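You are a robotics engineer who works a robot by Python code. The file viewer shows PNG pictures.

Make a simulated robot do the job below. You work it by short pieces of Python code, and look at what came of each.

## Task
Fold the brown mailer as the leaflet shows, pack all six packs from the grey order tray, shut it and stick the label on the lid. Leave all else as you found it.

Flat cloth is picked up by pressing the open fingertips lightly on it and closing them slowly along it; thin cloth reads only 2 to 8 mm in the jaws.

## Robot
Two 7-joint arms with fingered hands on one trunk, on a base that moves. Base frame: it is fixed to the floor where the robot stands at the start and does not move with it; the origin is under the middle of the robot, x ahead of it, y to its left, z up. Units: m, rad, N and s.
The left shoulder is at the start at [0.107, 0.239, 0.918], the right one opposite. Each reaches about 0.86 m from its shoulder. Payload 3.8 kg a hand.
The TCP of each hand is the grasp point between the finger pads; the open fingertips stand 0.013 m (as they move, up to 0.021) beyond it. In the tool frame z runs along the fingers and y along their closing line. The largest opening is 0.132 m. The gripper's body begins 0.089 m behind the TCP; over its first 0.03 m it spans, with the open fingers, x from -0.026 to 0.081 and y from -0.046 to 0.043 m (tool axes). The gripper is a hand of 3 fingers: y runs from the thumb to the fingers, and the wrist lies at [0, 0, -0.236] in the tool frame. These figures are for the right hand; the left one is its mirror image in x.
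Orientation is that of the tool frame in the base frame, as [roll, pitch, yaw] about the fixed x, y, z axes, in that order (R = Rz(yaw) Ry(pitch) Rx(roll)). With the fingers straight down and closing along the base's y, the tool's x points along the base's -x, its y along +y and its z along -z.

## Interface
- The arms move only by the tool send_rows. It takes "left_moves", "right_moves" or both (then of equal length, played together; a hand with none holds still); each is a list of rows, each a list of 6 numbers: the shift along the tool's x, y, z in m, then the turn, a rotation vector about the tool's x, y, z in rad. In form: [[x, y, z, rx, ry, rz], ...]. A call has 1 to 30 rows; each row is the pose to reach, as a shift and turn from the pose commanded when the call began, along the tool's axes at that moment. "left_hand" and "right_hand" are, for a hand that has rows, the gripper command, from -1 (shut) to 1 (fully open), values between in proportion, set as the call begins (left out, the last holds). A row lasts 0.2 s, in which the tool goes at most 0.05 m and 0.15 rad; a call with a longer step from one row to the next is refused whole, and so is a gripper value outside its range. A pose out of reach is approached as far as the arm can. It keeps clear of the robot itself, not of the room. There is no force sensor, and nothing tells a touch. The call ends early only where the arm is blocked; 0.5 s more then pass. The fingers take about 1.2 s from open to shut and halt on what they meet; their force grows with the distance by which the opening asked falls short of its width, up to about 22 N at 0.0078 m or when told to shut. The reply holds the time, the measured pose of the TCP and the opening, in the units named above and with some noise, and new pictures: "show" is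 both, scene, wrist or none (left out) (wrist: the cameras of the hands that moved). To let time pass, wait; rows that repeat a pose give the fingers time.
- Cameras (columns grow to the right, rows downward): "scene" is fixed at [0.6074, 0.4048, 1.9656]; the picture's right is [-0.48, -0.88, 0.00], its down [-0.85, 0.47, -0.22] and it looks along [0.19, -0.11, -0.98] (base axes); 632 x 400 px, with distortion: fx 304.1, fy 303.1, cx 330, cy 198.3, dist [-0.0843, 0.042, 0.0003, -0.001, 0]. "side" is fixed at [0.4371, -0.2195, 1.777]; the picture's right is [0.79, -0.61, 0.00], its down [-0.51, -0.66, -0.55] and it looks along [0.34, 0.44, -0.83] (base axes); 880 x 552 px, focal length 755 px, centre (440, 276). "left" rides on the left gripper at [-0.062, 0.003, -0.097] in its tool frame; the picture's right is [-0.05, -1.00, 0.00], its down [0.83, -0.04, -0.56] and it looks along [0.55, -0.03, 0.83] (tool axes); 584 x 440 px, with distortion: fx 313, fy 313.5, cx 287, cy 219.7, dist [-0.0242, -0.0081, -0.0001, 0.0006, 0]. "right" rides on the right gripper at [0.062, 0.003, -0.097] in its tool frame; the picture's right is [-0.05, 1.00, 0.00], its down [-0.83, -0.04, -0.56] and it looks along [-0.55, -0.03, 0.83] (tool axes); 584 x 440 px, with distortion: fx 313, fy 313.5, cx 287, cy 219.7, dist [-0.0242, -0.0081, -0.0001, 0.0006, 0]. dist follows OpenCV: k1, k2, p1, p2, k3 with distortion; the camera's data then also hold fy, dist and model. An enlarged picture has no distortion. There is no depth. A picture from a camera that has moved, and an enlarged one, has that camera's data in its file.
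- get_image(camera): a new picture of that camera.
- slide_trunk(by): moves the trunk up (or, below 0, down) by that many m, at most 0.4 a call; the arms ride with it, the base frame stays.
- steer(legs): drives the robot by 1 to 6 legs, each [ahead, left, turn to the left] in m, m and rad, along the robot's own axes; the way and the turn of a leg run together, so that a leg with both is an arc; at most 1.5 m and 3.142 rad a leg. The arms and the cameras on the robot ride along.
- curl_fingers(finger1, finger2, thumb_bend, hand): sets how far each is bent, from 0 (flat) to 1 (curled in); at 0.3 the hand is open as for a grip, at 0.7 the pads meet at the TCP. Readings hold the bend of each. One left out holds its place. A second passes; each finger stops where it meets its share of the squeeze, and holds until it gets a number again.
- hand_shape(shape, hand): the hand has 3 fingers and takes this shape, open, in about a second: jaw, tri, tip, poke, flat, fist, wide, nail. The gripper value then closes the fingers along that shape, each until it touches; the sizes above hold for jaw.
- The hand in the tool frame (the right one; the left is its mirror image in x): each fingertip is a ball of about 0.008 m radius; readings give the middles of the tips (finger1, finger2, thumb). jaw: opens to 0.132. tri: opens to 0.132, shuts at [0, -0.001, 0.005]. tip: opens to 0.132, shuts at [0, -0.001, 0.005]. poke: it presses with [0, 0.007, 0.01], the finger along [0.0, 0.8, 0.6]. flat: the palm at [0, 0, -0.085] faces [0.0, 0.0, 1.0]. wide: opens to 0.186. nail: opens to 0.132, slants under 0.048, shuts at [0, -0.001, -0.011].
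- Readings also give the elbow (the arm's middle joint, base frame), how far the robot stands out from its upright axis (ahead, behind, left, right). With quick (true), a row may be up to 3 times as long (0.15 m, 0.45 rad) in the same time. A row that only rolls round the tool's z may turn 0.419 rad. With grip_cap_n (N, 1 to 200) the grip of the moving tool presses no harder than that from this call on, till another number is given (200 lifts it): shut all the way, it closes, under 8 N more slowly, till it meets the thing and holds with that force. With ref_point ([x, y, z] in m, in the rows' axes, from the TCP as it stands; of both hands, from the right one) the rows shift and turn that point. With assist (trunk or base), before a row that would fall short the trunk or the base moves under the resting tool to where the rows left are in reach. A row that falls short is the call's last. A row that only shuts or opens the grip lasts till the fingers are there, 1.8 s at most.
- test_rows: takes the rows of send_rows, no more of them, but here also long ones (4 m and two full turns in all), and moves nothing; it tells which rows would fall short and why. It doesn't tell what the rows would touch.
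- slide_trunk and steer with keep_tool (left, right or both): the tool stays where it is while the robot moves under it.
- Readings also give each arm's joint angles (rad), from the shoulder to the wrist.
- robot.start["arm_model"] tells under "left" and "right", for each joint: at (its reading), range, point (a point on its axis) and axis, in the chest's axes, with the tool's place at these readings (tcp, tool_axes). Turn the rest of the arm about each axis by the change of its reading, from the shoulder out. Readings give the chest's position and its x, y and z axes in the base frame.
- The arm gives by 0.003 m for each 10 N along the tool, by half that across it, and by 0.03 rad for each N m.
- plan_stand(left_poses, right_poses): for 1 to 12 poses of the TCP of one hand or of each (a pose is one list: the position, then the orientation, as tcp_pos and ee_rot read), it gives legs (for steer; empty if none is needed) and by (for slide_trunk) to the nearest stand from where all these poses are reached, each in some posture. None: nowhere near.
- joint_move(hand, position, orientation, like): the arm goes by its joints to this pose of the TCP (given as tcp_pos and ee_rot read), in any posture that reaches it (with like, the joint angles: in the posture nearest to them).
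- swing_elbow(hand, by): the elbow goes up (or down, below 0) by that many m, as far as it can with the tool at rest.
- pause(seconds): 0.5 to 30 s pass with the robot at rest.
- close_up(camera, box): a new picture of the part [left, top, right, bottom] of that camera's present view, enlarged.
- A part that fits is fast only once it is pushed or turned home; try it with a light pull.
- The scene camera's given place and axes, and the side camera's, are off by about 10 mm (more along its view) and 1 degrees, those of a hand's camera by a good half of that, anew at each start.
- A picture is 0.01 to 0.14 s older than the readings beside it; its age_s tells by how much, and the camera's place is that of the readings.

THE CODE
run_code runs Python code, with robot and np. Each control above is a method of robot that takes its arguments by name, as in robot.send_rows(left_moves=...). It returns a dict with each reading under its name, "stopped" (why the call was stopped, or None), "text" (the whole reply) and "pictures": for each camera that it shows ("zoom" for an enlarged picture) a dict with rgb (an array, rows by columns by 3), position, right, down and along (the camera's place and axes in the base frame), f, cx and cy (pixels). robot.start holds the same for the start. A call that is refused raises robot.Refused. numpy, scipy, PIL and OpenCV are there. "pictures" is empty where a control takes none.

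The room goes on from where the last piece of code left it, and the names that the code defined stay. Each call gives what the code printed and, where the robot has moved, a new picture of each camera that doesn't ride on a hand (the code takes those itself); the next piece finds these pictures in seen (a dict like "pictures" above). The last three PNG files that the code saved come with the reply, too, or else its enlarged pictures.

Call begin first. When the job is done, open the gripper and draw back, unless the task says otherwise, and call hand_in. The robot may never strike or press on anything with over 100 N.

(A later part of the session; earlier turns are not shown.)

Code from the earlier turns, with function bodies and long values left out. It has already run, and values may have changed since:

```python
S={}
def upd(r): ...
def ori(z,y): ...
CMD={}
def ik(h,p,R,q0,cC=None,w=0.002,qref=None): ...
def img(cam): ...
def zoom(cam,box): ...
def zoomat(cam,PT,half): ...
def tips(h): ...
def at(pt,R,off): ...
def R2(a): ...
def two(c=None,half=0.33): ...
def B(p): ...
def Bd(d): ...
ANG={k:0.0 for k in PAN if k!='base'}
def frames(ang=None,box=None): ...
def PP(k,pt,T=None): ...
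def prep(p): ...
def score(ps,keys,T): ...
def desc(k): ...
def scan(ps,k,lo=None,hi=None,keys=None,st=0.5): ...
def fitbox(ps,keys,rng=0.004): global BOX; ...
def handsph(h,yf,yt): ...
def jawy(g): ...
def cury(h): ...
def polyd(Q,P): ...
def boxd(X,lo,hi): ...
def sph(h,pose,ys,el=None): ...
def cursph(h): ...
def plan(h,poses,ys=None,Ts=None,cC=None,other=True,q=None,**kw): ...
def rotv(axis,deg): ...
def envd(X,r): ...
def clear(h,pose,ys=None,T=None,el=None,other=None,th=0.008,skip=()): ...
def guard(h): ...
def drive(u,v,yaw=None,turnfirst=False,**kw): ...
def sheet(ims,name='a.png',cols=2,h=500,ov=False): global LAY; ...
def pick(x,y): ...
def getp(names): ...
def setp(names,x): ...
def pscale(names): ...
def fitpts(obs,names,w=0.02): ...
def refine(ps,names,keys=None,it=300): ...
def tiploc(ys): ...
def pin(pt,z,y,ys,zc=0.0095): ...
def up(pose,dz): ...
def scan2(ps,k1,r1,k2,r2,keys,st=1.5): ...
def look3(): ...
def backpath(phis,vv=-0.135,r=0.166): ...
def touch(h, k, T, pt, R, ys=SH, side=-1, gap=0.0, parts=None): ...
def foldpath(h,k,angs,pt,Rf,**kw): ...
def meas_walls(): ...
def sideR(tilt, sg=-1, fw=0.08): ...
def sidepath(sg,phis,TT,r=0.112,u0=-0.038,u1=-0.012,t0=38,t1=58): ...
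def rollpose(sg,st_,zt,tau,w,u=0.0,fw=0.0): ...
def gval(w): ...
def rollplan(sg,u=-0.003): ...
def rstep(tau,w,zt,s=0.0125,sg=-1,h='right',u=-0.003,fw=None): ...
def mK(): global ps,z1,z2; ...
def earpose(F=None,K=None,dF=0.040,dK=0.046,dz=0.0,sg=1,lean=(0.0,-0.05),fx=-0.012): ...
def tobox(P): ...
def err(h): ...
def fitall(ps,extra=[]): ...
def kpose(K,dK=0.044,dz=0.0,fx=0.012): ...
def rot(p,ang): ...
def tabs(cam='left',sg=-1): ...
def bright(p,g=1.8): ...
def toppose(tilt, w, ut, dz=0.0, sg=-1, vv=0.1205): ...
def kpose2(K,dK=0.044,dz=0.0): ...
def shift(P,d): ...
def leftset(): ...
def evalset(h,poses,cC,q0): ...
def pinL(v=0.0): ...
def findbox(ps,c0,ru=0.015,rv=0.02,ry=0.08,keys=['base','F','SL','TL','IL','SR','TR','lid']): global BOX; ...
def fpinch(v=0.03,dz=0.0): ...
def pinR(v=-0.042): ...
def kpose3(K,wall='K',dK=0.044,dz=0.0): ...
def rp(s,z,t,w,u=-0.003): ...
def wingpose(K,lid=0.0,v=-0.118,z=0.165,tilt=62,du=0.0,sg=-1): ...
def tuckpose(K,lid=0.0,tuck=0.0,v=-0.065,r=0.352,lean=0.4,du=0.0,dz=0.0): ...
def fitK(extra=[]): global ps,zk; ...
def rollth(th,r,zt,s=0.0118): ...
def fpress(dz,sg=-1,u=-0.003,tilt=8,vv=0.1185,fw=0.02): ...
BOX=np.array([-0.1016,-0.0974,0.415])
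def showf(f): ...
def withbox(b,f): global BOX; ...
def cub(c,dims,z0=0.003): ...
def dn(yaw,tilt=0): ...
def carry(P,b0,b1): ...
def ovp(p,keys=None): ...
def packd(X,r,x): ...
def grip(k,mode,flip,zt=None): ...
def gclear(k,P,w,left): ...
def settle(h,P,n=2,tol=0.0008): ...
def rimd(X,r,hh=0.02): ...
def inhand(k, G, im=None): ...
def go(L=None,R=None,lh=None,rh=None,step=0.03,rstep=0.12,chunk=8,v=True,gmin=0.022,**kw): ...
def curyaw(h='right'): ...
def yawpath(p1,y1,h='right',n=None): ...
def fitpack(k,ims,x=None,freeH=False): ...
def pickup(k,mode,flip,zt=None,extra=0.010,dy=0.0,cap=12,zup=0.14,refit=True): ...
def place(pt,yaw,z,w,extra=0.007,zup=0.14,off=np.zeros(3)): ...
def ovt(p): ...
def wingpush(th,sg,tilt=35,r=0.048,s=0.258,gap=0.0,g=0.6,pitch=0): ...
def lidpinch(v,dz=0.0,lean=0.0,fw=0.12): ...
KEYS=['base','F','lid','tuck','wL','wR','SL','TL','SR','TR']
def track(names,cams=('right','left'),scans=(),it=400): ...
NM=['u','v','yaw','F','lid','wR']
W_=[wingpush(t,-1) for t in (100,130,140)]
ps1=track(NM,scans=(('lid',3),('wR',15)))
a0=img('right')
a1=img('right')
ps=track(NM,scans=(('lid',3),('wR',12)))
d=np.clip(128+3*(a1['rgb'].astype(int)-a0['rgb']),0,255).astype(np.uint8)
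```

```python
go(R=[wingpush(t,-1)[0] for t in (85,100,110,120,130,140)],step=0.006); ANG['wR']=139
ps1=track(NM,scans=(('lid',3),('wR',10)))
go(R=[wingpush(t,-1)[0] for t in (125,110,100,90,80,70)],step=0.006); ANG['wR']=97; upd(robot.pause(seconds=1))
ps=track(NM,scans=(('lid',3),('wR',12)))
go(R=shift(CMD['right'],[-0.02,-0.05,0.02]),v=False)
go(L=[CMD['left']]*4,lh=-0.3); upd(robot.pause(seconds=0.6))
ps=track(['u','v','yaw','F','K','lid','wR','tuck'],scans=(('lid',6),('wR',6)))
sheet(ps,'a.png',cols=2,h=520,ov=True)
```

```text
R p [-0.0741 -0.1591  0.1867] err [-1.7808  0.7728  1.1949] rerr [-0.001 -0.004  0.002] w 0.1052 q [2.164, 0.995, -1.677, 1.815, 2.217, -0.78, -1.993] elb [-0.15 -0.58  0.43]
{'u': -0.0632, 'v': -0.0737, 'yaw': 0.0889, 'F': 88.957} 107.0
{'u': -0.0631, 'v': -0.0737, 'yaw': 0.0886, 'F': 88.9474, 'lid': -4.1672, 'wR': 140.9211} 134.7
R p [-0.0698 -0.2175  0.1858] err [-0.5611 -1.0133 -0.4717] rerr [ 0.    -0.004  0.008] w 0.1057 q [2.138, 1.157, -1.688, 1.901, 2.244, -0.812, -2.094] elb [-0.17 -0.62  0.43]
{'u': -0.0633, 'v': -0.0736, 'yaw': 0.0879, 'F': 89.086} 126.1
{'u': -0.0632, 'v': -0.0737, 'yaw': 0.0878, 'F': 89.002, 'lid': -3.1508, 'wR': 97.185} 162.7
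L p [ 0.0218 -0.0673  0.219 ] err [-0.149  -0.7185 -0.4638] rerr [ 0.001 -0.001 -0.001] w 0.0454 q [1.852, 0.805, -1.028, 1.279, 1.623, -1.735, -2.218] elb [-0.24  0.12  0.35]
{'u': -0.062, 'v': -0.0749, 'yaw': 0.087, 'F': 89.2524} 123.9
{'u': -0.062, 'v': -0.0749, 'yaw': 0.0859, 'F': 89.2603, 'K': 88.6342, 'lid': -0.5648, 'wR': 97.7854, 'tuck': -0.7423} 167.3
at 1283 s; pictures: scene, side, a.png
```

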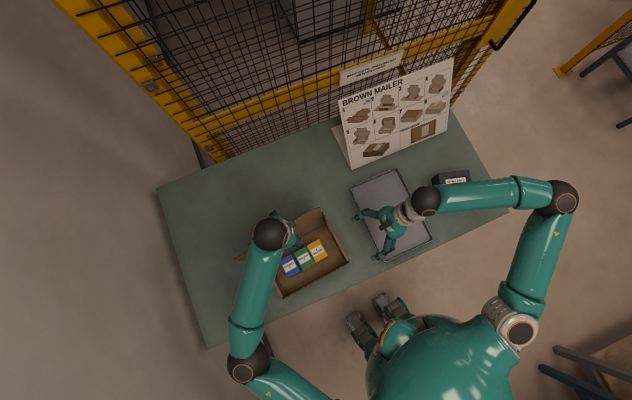

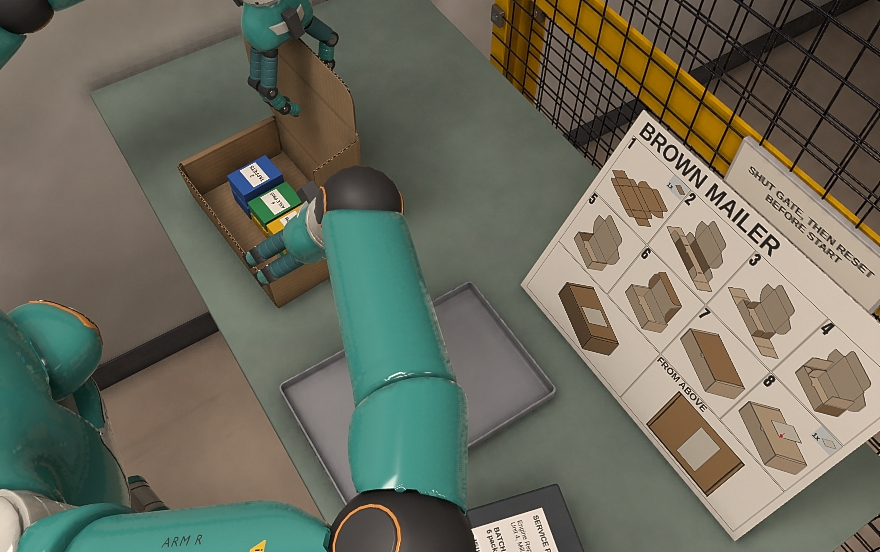

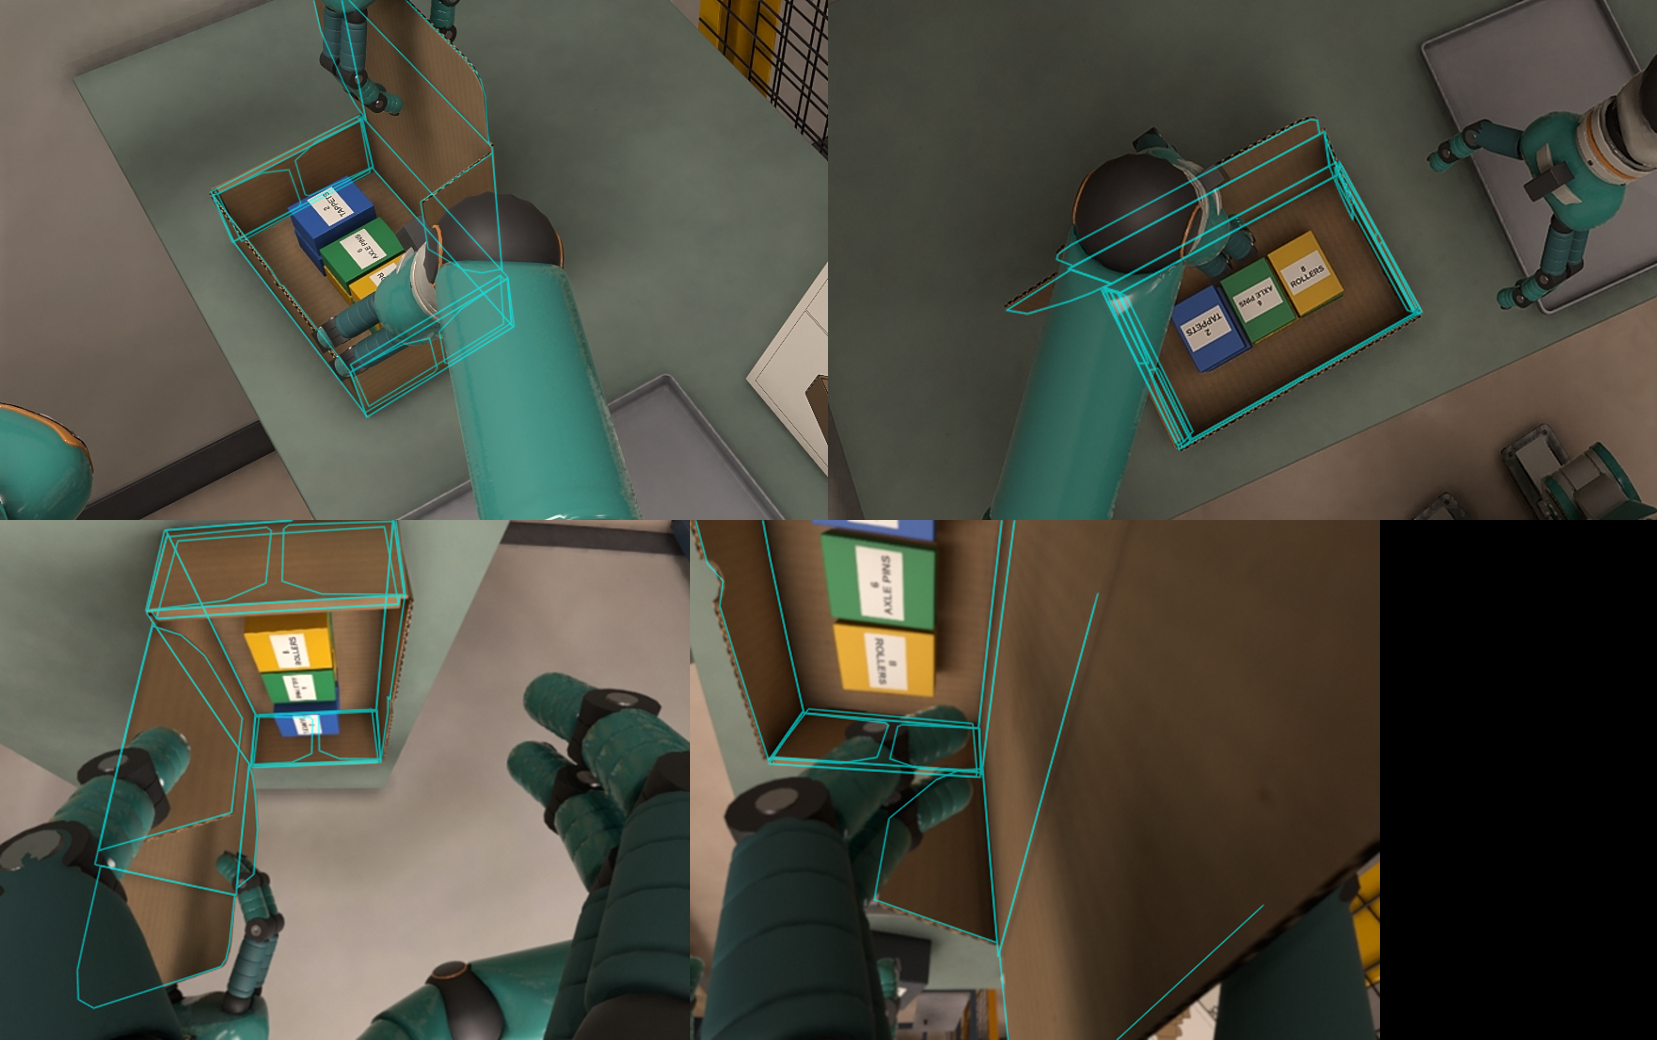

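```python
def lidpinch(v,dz=0.0,lean=0.0,fw=0.12,ys=-1):
    T=frames(); p=PP('lid',[0.297,v,0],T); return (p+[0,0,dz],ori(Bd([fw,lean,-1]),Bd([ys,0,0])))
Lout=[lidpinch(0.0,0.012,-0.12),lidpinch(0.14,0.015,-0.12),lidpinch(0.22,0.015,-0.12)]
Lw=[shift(wingpush(0,1,tilt=25)[0],[0.012,0.03,0.02]),shift(wingpush(0,1,tilt=25)[0],[0.012,0,0])]
q=plan('left',Lout,ys=jawy(-0.3),th=0.012); q=plan('left',Lw,ys=jawy(0.6),q=q,th=0.012)
W_=[wingpush(t,1,tilt=25) for t in (0,45,90,140)]
for ys_ in (-1,1):
    for v_,lean in ((-0.01,0.15),(-0.01,0.25)):
        print('ys',ys_,v_,lean)
        Rp=[lidpinch(-0.2,0.025,lean,0.12,ys_),lidpinch(-0.11,0.025,lean,0.12,ys_),lidpinch(v_,0.02,lean,0.12,ys_),lidpinch(v_,0,lean,0.12,ys_)]
        qR=plan('right',Rp,ys=jawy(-0.3),other=False,th=0.012)
oR=sph('right',Rp[-1],jawy(-0.95),ik('right',*Rp[-1],qR)[2])
plan('left',[w[0] for w in W_],ys=jawy(0.6),Ts=[w[1] for w in W_],other=oR,th=0.025,q=q)
```

```text
0 [ 0.023 -0.068  0.231] q [ 1.9  0.8 -1.   1.2  1.6 -1.8 -2.3]  el [-0.24  0.12  0.36] {}
1 [0.011 0.072 0.234] q [ 1.8  1.  -1.   1.2  1.7 -1.8 -2.6]  el [-0.28  0.18  0.36] {}
2 [0.004 0.152 0.234] q [ 1.8  1.1 -1.   1.1  1.6 -1.8 -2.8]  el [-0.3   0.2   0.36] {}
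0 [-0.035  0.122  0.204] q [ 1.6  1.2 -0.9  1.1  1.9 -1.8 -2.8]  el [-0.33  0.23  0.32] {}
1 [-0.033  0.092  0.184] q [ 1.5  1.2 -0.9  1.2  1.9 -1.7 -2.7]  el [-0.33  0.23  0.31] {'tM>wL': 9, 'tD>wL': 10}
ys -1 -0.01 0.15
0 [ 0.04  -0.267  0.244] q [ 2.3  0.9 -1.8  1.4  2.2 -1.3 -2.2]  el [-0.16 -0.54  0.47] {}
1 [ 0.032 -0.177  0.244] q [ 2.3  0.7 -1.8  1.2  2.2 -1.4 -2.2]  el [-0.16 -0.46  0.47] {}
2 [ 0.024 -0.078  0.239] q [ 2.3  0.3 -1.7  0.7  2.2 -1.4 -2.2]  el [-0.17 -0.36  0.44] {}
3 [ 0.024 -0.078  0.219] q [ 2.3  0.3 -1.7  0.8  2.2 -1.4 -2.2]  el [-0.17 -0.36  0.43] {'cam>tuck': 11, 'palm>tuck': 8, 'tP>tuck': 11}
ys -1 -0.01 0.25
0 [ 0.04  -0.267  0.244] q [ 2.3  1.  -1.8  1.4  2.2 -1.3 -2.2]  el [-0.16 -0.56  0.47] {}
1 [ 0.032 -0.177  0.244] q [ 2.3  0.7 -1.7  1.2  2.2 -1.3 -2.1]  el [-0.15 -0.49  0.46] {}
2 [ 0.024 -0.078  0.239] q [ 2.3  0.4 -1.7  0.9  2.2 -1.3 -2.2]  el [-0.16 -0.38  0.44] {}
3 [ 0.024 -0.078  0.219] q [ 2.3  0.4 -1.7  0.9  2.2 -1.3 -2.1]  el [-0.16 -0.39  0.44] {'cam>tuck': 7, 'palm>tuck': 6, 'tP>tuck': 10}
ys 1 -0.01 0.15
0 [ 0.04  -0.267  0.244] q [ 2.7  0.7 -2.5  1.4  2.8 -1.1  0.5]  el [-0.22 -0.47  0.55] {}
1 [ 0.032 -0.177  0.244] q [ 2.6  0.5 -2.4  1.1  2.9 -1.1  0.7]  el [-0.21 -0.41  0.52] {}
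2 [ 0.024 -0.078  0.239] q [ 2.5  0.2 -2.3  0.7  2.9 -1.3  0.8]  el [-0.21 -0.33  0.47] {}
3 [ 0.024 -0.078  0.219] q [ 2.5  0.2 -2.3  0.8  2.9 -1.2  0.8]  el [-0.21 -0.33  0.46] {'palm>tuck': 8, 'fP>tuck': 9}
ys 1 -0.01 0.25
0 [ 0.04  -0.267  0.244] q [ 2.7  0.7 -2.5  1.4  2.9 -1.   0.5]  el [-0.22 -0.49  0.54] {}
1 [ 0.032 -0.177  0.244] q [ 2.6  0.6 -2.4  1.2  2.9 -1.1  0.6]  el [-0.21 -0.43  0.53] {}
2 [ 0.024 -0.078  0.239] q [ 2.5  0.3 -2.3  0.9  2.9 -1.2  0.8]  el [-0.2  -0.35  0.48] {}
3 [ 0.024 -0.078  0.219] q [ 2.5  0.3 -2.3  0.9  2.9 -1.1  0.8]  el [-0.2  -0.36  0.48] {'palm>tuck': 6, 'fP>tuck': 8}
0 [-0.045  0.091  0.184] q [ 1.5  1.2 -0.9  1.3  2.  -1.7 -2.7]  el [-0.34  0.23  0.31] {'ttip>wL': 1, 'tM>wL': -1, 'tD>wL': -2}
1 [-0.081  0.08   0.185] q [ 1.5  1.3 -0.8  1.5  2.  -1.7 -2.6]  el [-0.37  0.25  0.31] {'ttip>wL': 0, 'tM>wL': 7, 'tD>wL': 2}
2 [-0.099  0.048  0.186] q [ 1.5  1.3 -0.8  1.7  2.  -1.6 -2.5]  el [-0.37  0.26  0.32] {'ttip>wL': 0, 'tM>wL': 11, 'tD>wL': 4}
3 [-0.085  0.008  0.185] q [ 1.5  1.2 -0.8  1.7  2.  -1.6 -2.4]  el [-0.35  0.24  0.31] {'ttip>wL': 0, 'tM>wL': 10, 'tD>wL': 4}
at 1283 s; pictures: none, as the robot has not moved
```

```python
go(L=Lout,v=False); go(L=[CMD['left']]*2,lh=0.6,grip_cap_n=200,v=False); go(L=Lw,step=0.02)
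Rp=[lidpinch(-0.22,0.03,0.15),lidpinch(-0.11,0.025,0.15),lidpinch(0.0,0.02,0.15),lidpinch(0.0,0,0.15)]
go(R=Rp[:1],rh=-0.3,v=False); upd(robot.pause(seconds=0.5)); i0=img('right')
go(R=Rp[1:],step=0.025); upd(robot.pause(seconds=0.5))
sheet([i0,img('right'),img('left'),zoomat('scene',B([0.05,0.05,0.15]),0.2)],'a.png',cols=2,h=500,ov=True)
```

```text
L p [-0.0313  0.0934  0.1835] err [ 1.309   1.5073 -0.224 ] rerr [-0.003  0.001 -0.002] w 0.1046 q [1.539, 1.164, -0.838, 1.23, 1.92, -1.737, -2.737] elb [-0.32  0.23  0.31]
R p [ 0.0216 -0.0694  0.2205] err [-1.2575 -1.7931  1.1033] rerr [ 0.001 -0.004  0.001] w 0.0457 q [2.302, 0.3, -1.716, 0.749, 2.185, -1.417, -2.161] elb [-0.17 -0.35  0.42]
at 1296 s; pictures: scene, side, a.png
```

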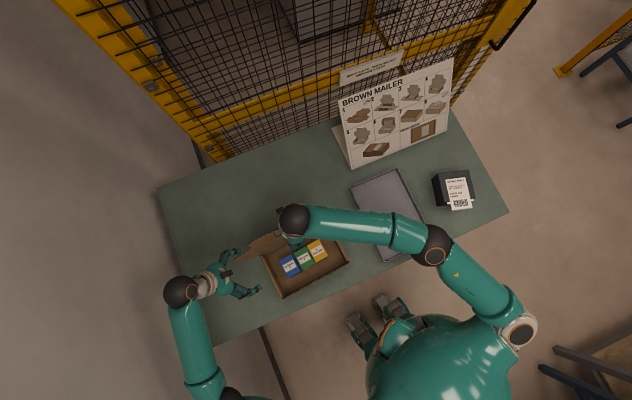

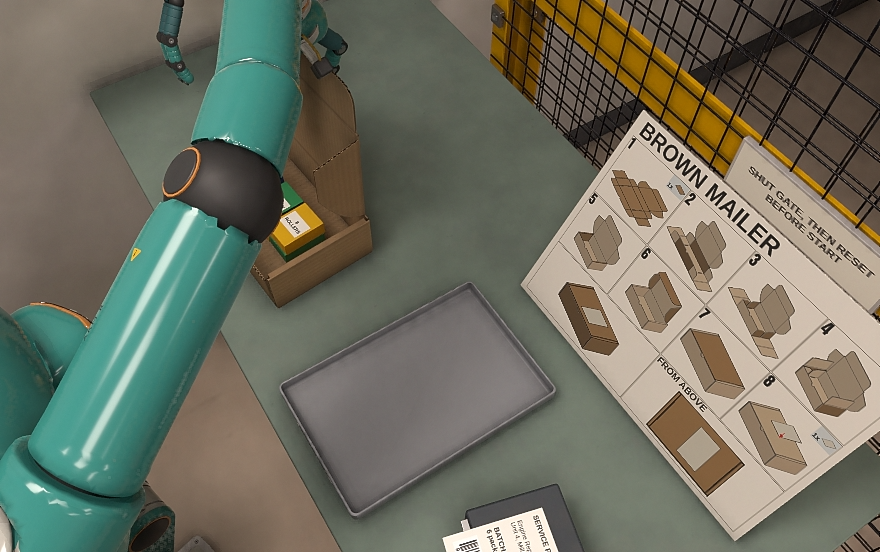

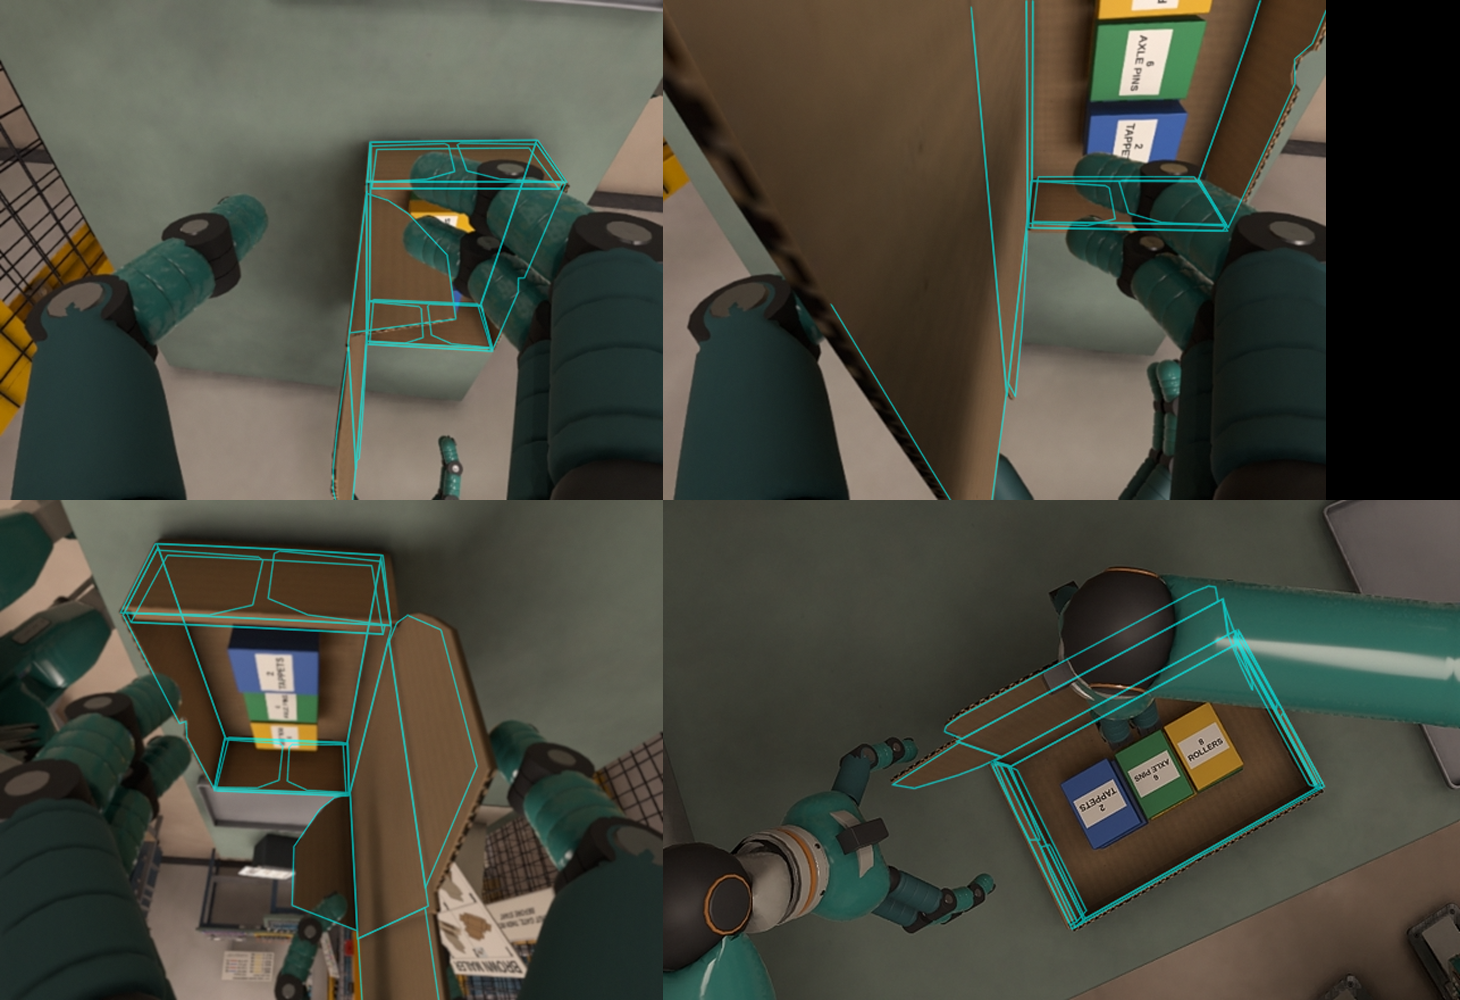

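```python
NM=['u','v','yaw','F','lid','wL']
ps=track(NM+['K'],scans=(('wL',6),))
go(R=[CMD['right']]*6,rh=-1,grip_cap_n=20); upd(robot.pause(seconds=0.6)); print(S['right_width'])
go(L=[wingpush(t,1,tilt=25)[0] for t in (0,10,20,30,40,50,55)],step=0.008)
ANG['wL']=42
piv=B([0.0785,0,0])[:2]; dy=0.06; BOX[:2]=piv+R2(dy)@(BOX[:2]-piv); BOX[2]+=dy
ps=track(NM,scans=(('lid',6),('wL',20)))
sheet([ps[1],ps[3]],'a.png',cols=2,h=600,ov=True)
```

```text
{'u': -0.0631, 'v': -0.0731, 'yaw': 0.0794, 'F': 89.9611} 109.9
{'u': -0.0612, 'v': -0.0732, 'yaw': 0.0921, 'F': 88.8615, 'lid': -0.4005, 'wL': -1.7216, 'K': 88.2221} 152.2
R p [ 0.0212 -0.0696  0.22  ] err [-1.6386 -2.0271  0.6033] rerr [ 0.001 -0.     0.004] w 0.0 q [2.302, 0.305, -1.716, 0.756, 2.185, -1.415, -2.159] elb [-0.18 -0.35  0.42]
0.0
L p [-0.0865  0.0753  0.1851] err [-0.5917 -0.8727 -0.2006] rerr [-0.001  0.001  0.007] w 0.1054 q [1.447, 1.325, -0.787, 1.545, 2.007, -1.658, -2.585] elb [-0.37  0.25  0.31]
{'u': -0.0638, 'v': -0.0794, 'yaw': 0.1443, 'F': 90.0779} 111.9
{'u': -0.0638, 'v': -0.0794, 'yaw': 0.1439, 'F': 90.0732, 'lid': 0.1288, 'wL': 41.1426} 156.1
at 1303 s; pictures: scene, side, a.png
```

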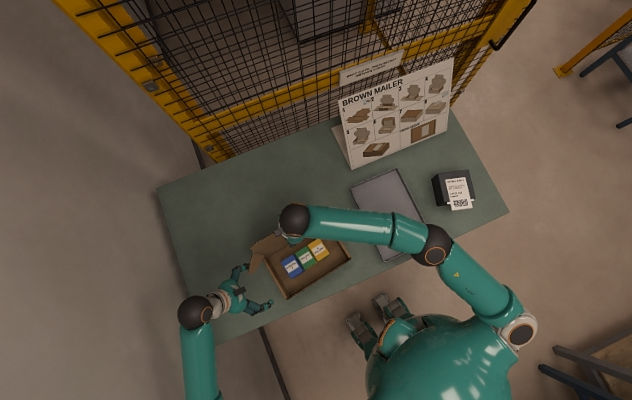

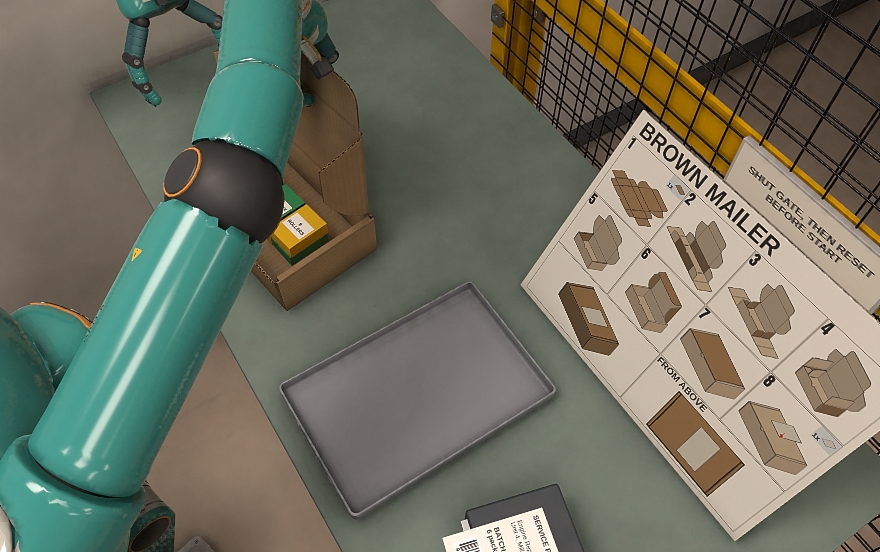

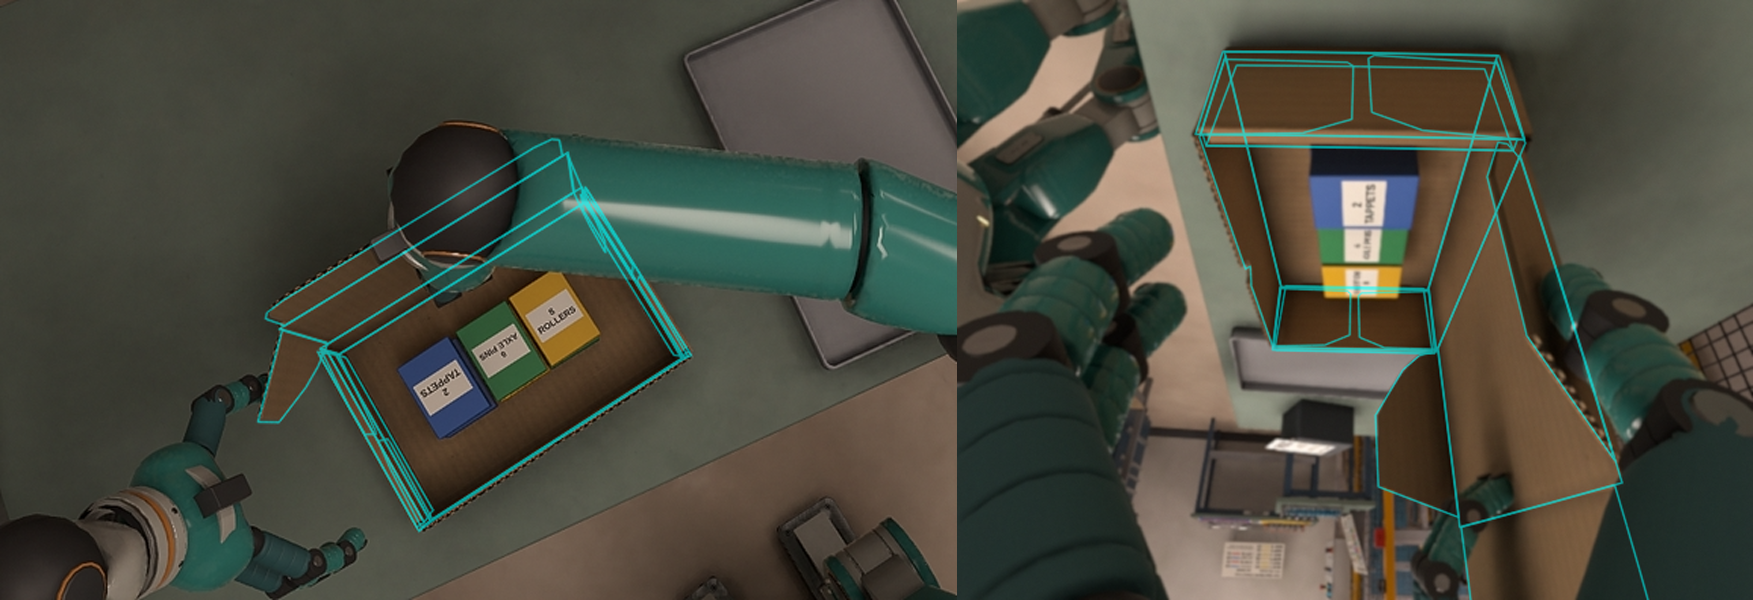

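```python
wp=lambda ts:[wingpush(t,1,tilt=25)[0] for t in ts]
go(L=wp((50,60,70)),step=0.006,v=False); ANG['wL']=68
ps=track(NM,scans=(('lid',3),('wL',15)))
go(L=wp((80,90,100)),step=0.006,v=False); ANG['wL']=100
ps=track(NM,scans=(('lid',3),('wL',15)))
W_=[wingpush(t,1,tilt=25) for t in (120,140)]
plan('left',[w[0] for w in W_],ys=jawy(0.6),Ts=[w[1] for w in W_],th=0.02)
go(L=wp((110,120,128)),step=0.006,v=False); ANG['wL']=128
ps=track(NM,scans=(('lid',3),('wL',12)))
go(L=wp((133,138)),step=0.004); ANG['wL']=138
ps1=track(NM,scans=(('lid',3),('wL',8)))
go(L=wp((125,110,100,90,80,70)),step=0.006,v=False); ANG['wL']=96; upd(robot.pause(seconds=1))
ps=track(NM+['wR'],scans=(('lid',3),('wL',15)))
sheet([ps1[1],ps1[3],ps[1],ps[3]],'a.png',cols=2,h=520,ov=True)
```

```text
{'u': -0.0642, 'v': -0.0851, 'yaw': 0.2202, 'F': 89.9635} 111.0
{'u': -0.064, 'v': -0.0859, 'yaw': 0.2181, 'F': 89.7874, 'lid': -0.7035, 'wL': 57.4758} 147.1
{'u': -0.0634, 'v': -0.085, 'yaw': 0.2013, 'F': 88.9944} 114.3
{'u': -0.0634, 'v': -0.085, 'yaw': 0.203, 'F': 89.0281, 'lid': -0.4153, 'wL': 102.5458} 154.7
0 [-0.106  0.008  0.186] q [ 1.4  1.3 -0.8  1.8  2.  -1.5 -2.3]  el [-0.37  0.25  0.31] {'ttip>wL': 0, 'tM>wL': 11, 'tD>wL': 4}
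1 [-0.095 -0.005  0.185] q [ 1.5  1.3 -0.8  1.8  2.  -1.5 -2.2]  el [-0.36  0.25  0.31] {'ttip>wL': 0, 'tM>wL': 10, 'tD>wL': 4}
{'u': -0.0633, 'v': -0.0853, 'yaw': 0.1994, 'F': 88.5024} 108.4
{'u': -0.0633, 'v': -0.0854, 'yaw': 0.1992, 'F': 88.4949, 'lid': -0.463, 'wL': 130.8128} 150.7
L p [-0.0968 -0.0044  0.1857] err [-0.7171 -0.476   0.1595] rerr [0.001 0.008 0.005] w 0.1052 q [1.475, 1.276, -0.805, 1.77, 1.967, -1.532, -2.231] elb [-0.36  0.25  0.31]
{'u': -0.063, 'v': -0.0856, 'yaw': 0.1977, 'F': 88.5885} 102.5
{'u': -0.0629, 'v': -0.0855, 'yaw': 0.2012, 'F': 88.6136, 'lid': -0.3908, 'wL': 141.0464} 139.9
{'u': -0.0646, 'v': -0.0825, 'yaw': 0.2083, 'F': 89.6342} 110.9
{'u': -0.0647, 'v': -0.0823, 'yaw': 0.208, 'F': 89.7091, 'lid': -0.563, 'wL': 98.52, 'wR': 98.5414} 144.5
at 1314 s; pictures: scene, side, a.png
```

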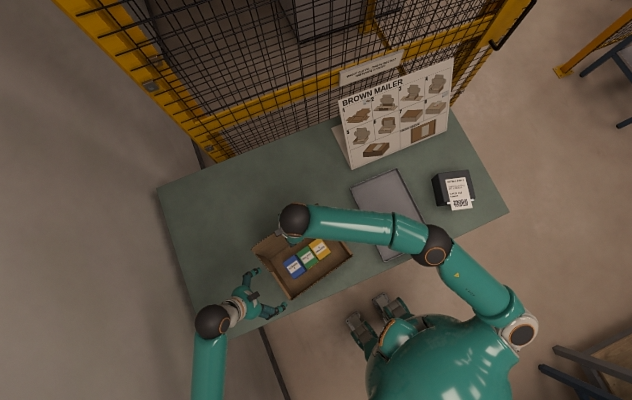

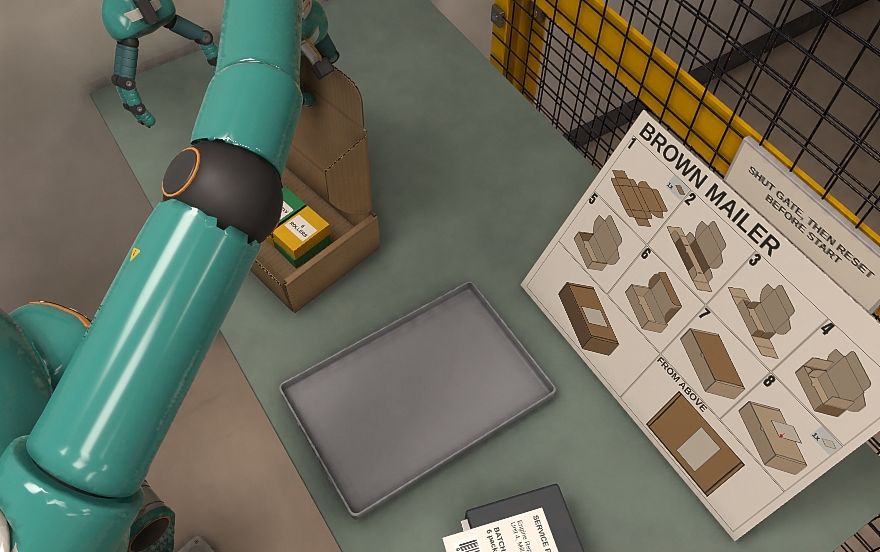

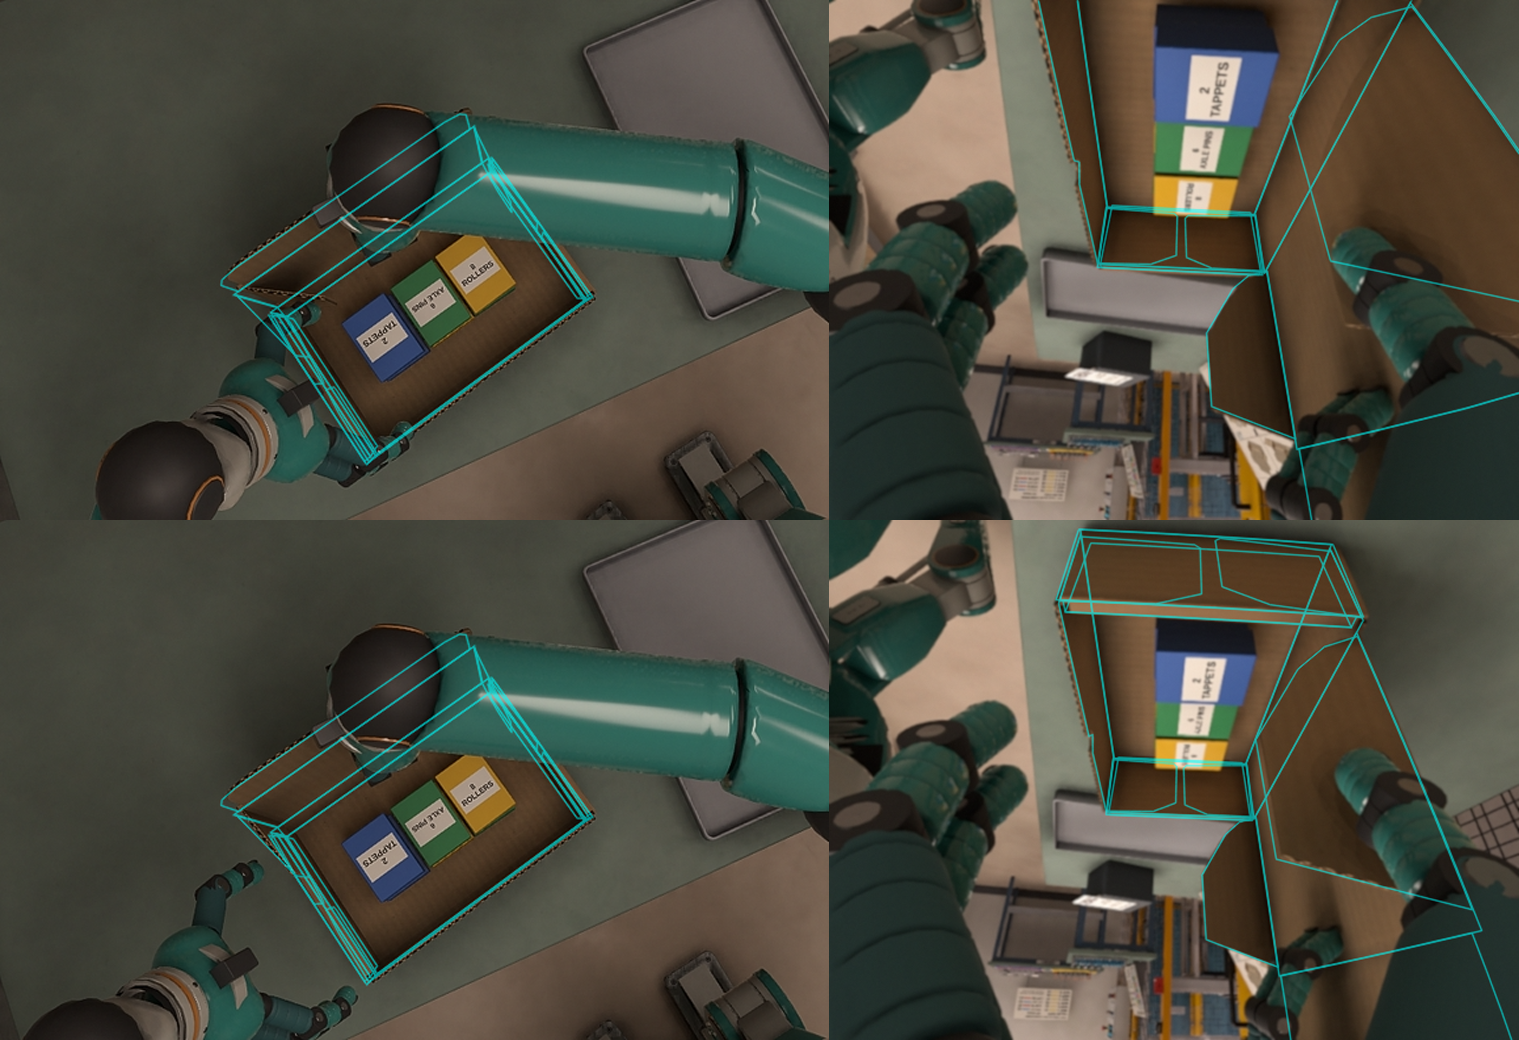

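```python
go(R=[CMD['right']]*4,rh=-0.45,v=False); upd(robot.pause(seconds=0.6))
ps=track(['u','v','yaw','F','K','lid','tuck'],scans=(('lid',4),))
def tuckpinch(th,lid=None,r=0.046,v=-0.02,lag=None,lean=0.0):
    lid=ANG['lid'] if lid is None else lid
    T=frames({**ANG,'tuck':th,'lid':lid}); p=PP('tuck',[0.304+r,v,0],T); a=ANG['K']-90+lid+th
    pit=np.radians(a+(np.interp(th,[0,100],[18,-15]) if lag is None else lag))
    R_=ori(Bd([np.sin(pit),lean,-np.cos(pit)]),Bd([-np.cos(pit),0,-np.sin(pit)])); return at(p,R_,[0,0,0.0045]),T
TP=[tuckpinch(t) for t in (0,20,40,60,80,100)]
q=plan('right',[tuckpinch(0,r=0.02,lag=10)[0],TP[0][0]],ys=jawy(-0.45),th=0.012)
plan('right',[t[0] for t in TP],ys=jawy(-0.97),Ts=[t[1] for t in TP],th=0.008,q=q)
```

```text
{'u': -0.0644, 'v': -0.0816, 'yaw': 0.2044, 'F': 89.5847} 114.0
{'u': -0.064, 'v': -0.0825, 'yaw': 0.2023, 'F': 89.426, 'K': 87.7632, 'lid': -0.4095, 'tuck': -0.3972} 150.3
0 [ 0.027 -0.084  0.251] q [ 2.3  0.1 -1.7  0.4  2.2 -1.6 -2.4]  el [-0.2  -0.31  0.42] {}
1 [ 0.028 -0.084  0.277] q [ 2.4  0.3 -1.8  0.7  2.1 -1.5 -2.3]  el [-0.19 -0.35  0.46] {}
0 [ 0.028 -0.084  0.277] q [ 2.4  0.3 -1.8  0.7  2.1 -1.5 -2.3]  el [-0.19 -0.35  0.46] {'ftip>tuck': 0, 'ttip>tuck': 0, 'tD>tuck': 2}
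1 [ 0.011 -0.087  0.274] q [ 2.5  0.5 -1.8  1.2  1.9 -1.2 -1.9]  el [-0.2  -0.39  0.5 ] {'ftip>tuck': 0, 'ttip>tuck': 1, 'tD>tuck': 4}
2 [-0.004 -0.091  0.266] q [ 2.6  0.5 -1.9  1.6  1.6 -1.1 -1.6]  el [-0.22 -0.4   0.52] {'ftip>tuck': 0, 'ttip>tuck': 1, 'tD>tuck': 5}
3 [-0.015 -0.093  0.254] q [ 2.6  0.5 -1.9  1.8  1.3 -1.1 -1.2]  el [-0.23 -0.39  0.53] {'ftip>tuck': 0, 'ttip>tuck': 1, 'fD>tuck': 8, 'tD>tuck': 6}
4 [-0.021 -0.094  0.238] q [ 2.6  0.4 -2.   1.9  1.  -1.3 -0.8]  el [-0.23 -0.37  0.52] {'ftip>tuck': 0, 'ttip>tuck': 1, 'fD>tuck': 7, 'tD>tuck': 7}
5 [-0.022 -0.094  0.221] q [ 2.6  0.2 -2.1  1.9  0.8 -1.5 -0.6]  el [-0.23 -0.32  0.49] {'ftip>tuck': 0, 'ttip>tuck': 1, 'fD>tuck': 6, 'tD>tuck': 8}
at 1317 s; pictures: scene, side, 1939_zoom.png, 1940_zoom.png
```

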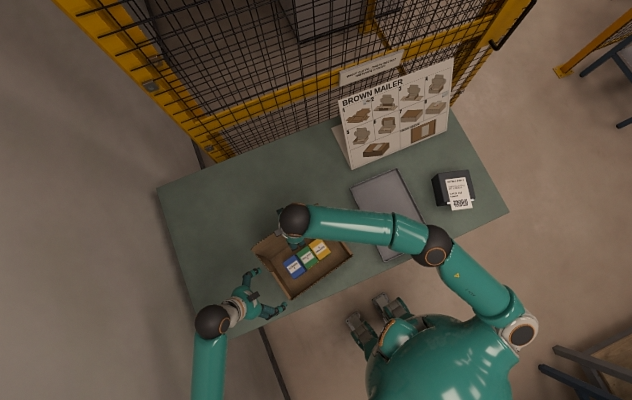

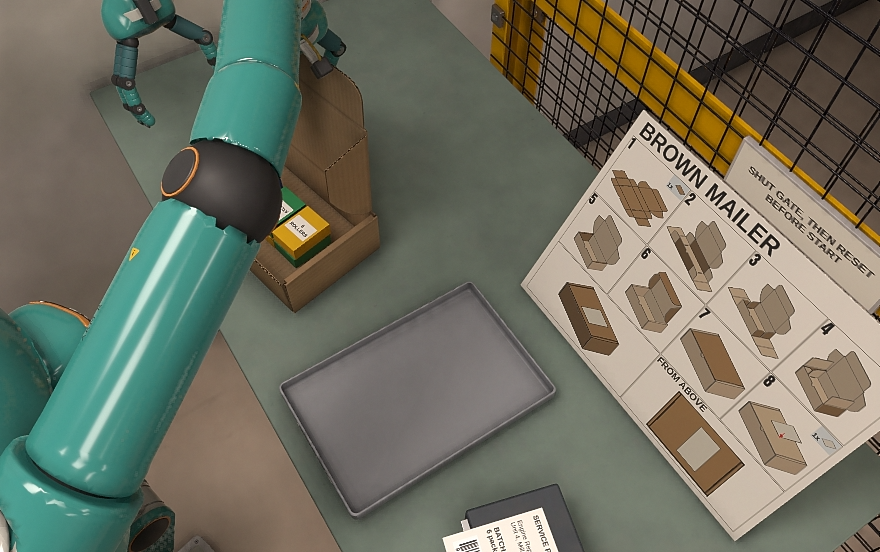

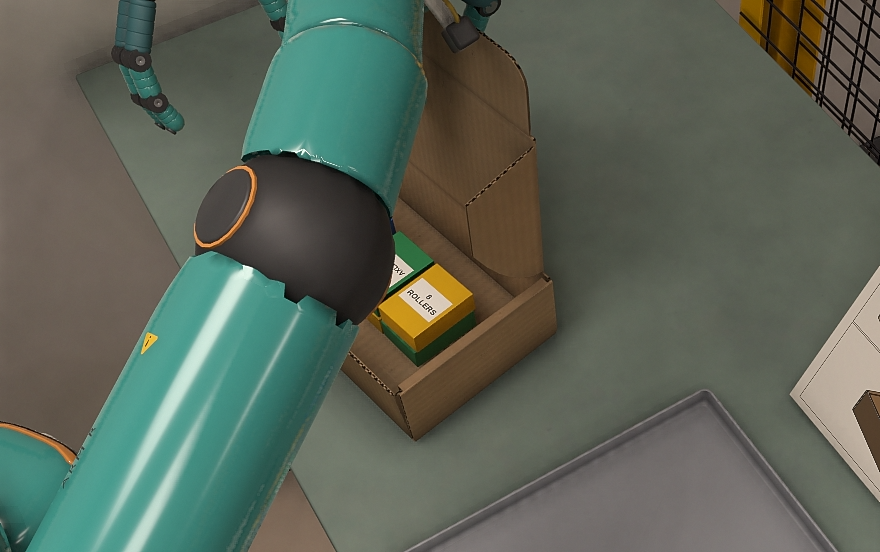

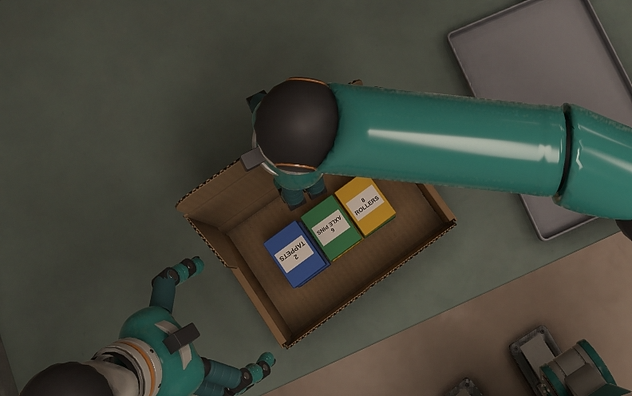

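```python
RL=ori(Bd([0,-np.sin(0.44),-np.cos(0.44)]),Bd([-1,0,0]))
Lc=(B([0.02,0.2,0.235]),RL)
plan('left',[shift(CMD['left'],[0,0.05,0.02]),Lc],ys=jawy(1),th=0.02)
go(L=[shift(CMD['left'],[0,0.05,0.02]),Lc],lh=1)
go(R=[tuckpinch(0,r=0.02,lag=10,lean=0.12,v=-0.02)[0],TP[0][0]],step=0.012)
print(settle('right',TP[0][0],n=1))
eR=CMD['right'][0]-TP[0][0][0]
go(R=[CMD['right']]*6,rh=-1,grip_cap_n=14,v=False); upd(robot.pause(seconds=0.6)); print(S['right_width'])
i0=img('left')
go(R=[tuckpinch(t)[0] for t in (5,10,20,30,40,50)],step=0.006,rstep=0.06); ANG['tuck']=48
ps=track(['u','v','yaw','F','K','lid','tuck'],cams=('left',),scans=(('lid',8),('tuck',25)))
sheet([ps[1],ps[2]],'a.png',cols=2,h=600,ov=True)
```

```text
0 [-0.12   0.098  0.206] q [ 1.4  1.5 -0.8  1.7  2.1 -1.6 -2.5]  el [-0.41  0.27  0.33] {}
1 [-0.085  0.117  0.235] q [ 1.5  1.4 -0.8  1.4  2.  -1.7 -2.6]  el [-0.38  0.25  0.33] {}
L p [-0.0839  0.1201  0.2359] err [0.6259 2.5805 0.9   ] rerr [ 0.001  0.005 -0.004] w 0.1316 q [1.513, 1.353, -0.752, 1.403, 2.012, -1.775, -2.574] elb [-0.38  0.26  0.33]
R p [ 0.0257 -0.0838  0.2773] err [-1.8576  0.321   0.7279] rerr [-0.    -0.005  0.004] w 0.0354 q [2.407, 0.293, -1.763, 0.754, 2.11, -1.48, -2.264] elb [-0.2  -0.35  0.46]
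[0.7 2.4 0.5]
0.0001
R p [-0.0128 -0.09    0.2676] err [-2.989   1.8178  7.1937] rerr [ 0.008 -0.004  0.007] w 0.0002 q [2.684, 0.48, -1.963, 1.681, 1.515, -1.025, -1.367] elb [-0.24 -0.4   0.54]
{'u': -0.0627, 'v': -0.0844, 'yaw': 0.2064, 'F': 89.2778} 111.8
{'u': -0.0627, 'v': -0.0845, 'yaw': 0.2061, 'F': 89.2778, 'K': 87.6027, 'lid': 6.8217, 'tuck': 38.138} 154.6
at 1327 s; pictures: scene, side, a.png
```

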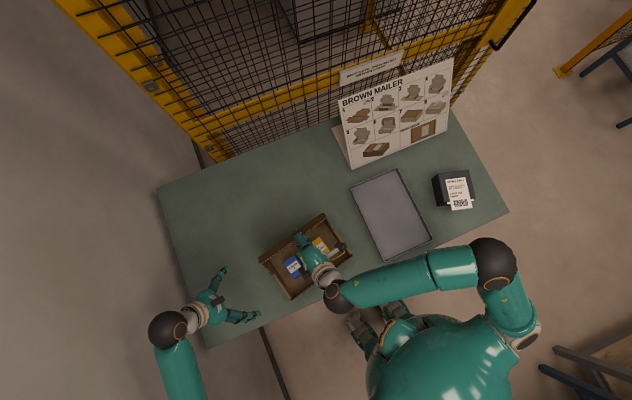

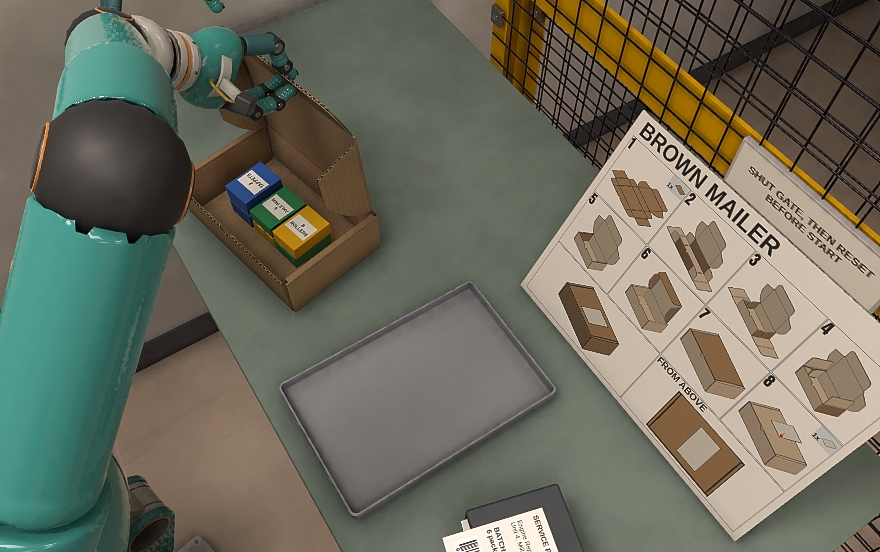

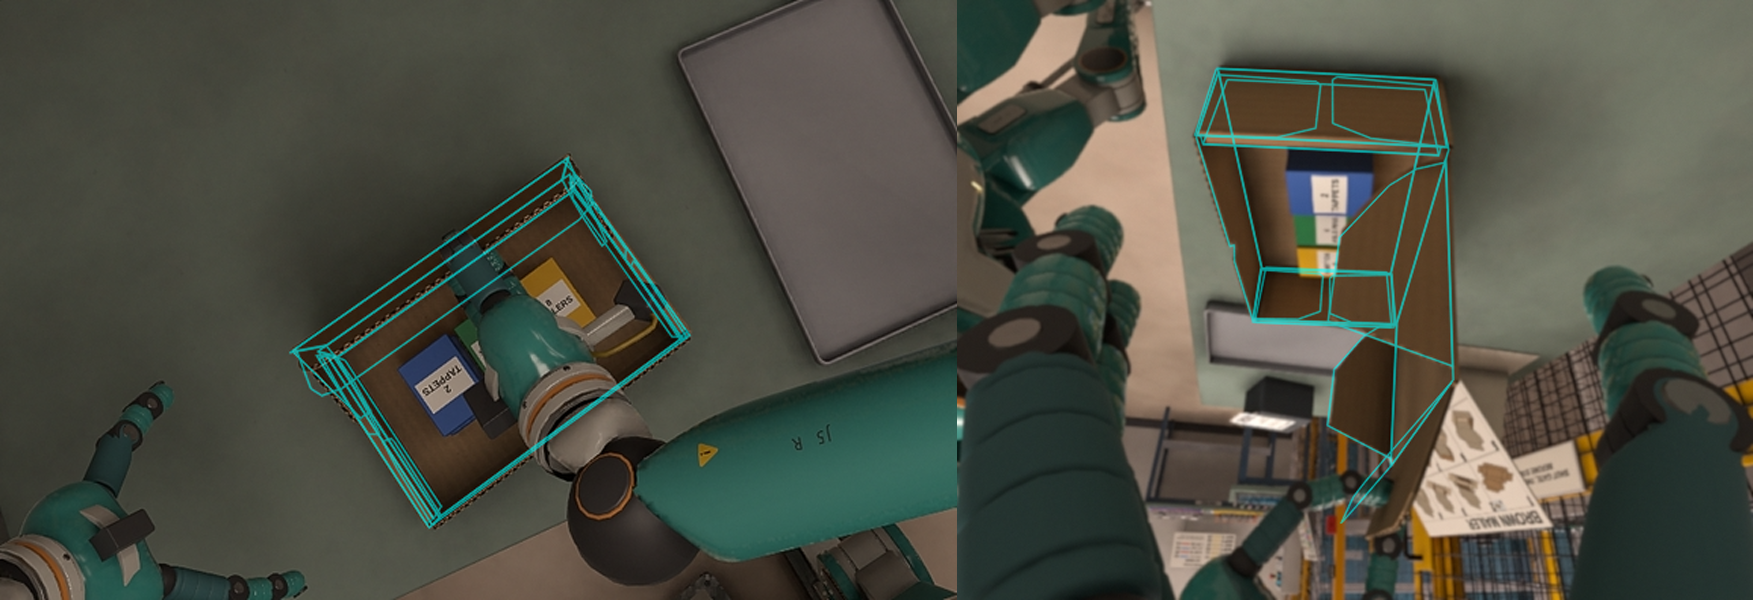

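```python
ps=[zoomat('side',B([0.04,0,0.2]),0.16),zoomat('scene',B([0.04,0,0.2]),0.14),zoom('left',[200,230,480,440]),img('right')]
sheet(ps,'a.png',cols=2,h=600,ov=True)
print(tobox(tips('right')),S['right_fingertips'])
```

```text
[[ 0.0466 -0.0273  0.2603]
 [ 0.048  -0.0038  0.2592]
 [ 0.0577 -0.016   0.2723]] [[0.0119, 0.0062, 0.0039], [-0.0116, 0.0062, 0.0058], [0.0005, -0.0101, 0.0045]]
at 1327 s; pictures: a.png
```

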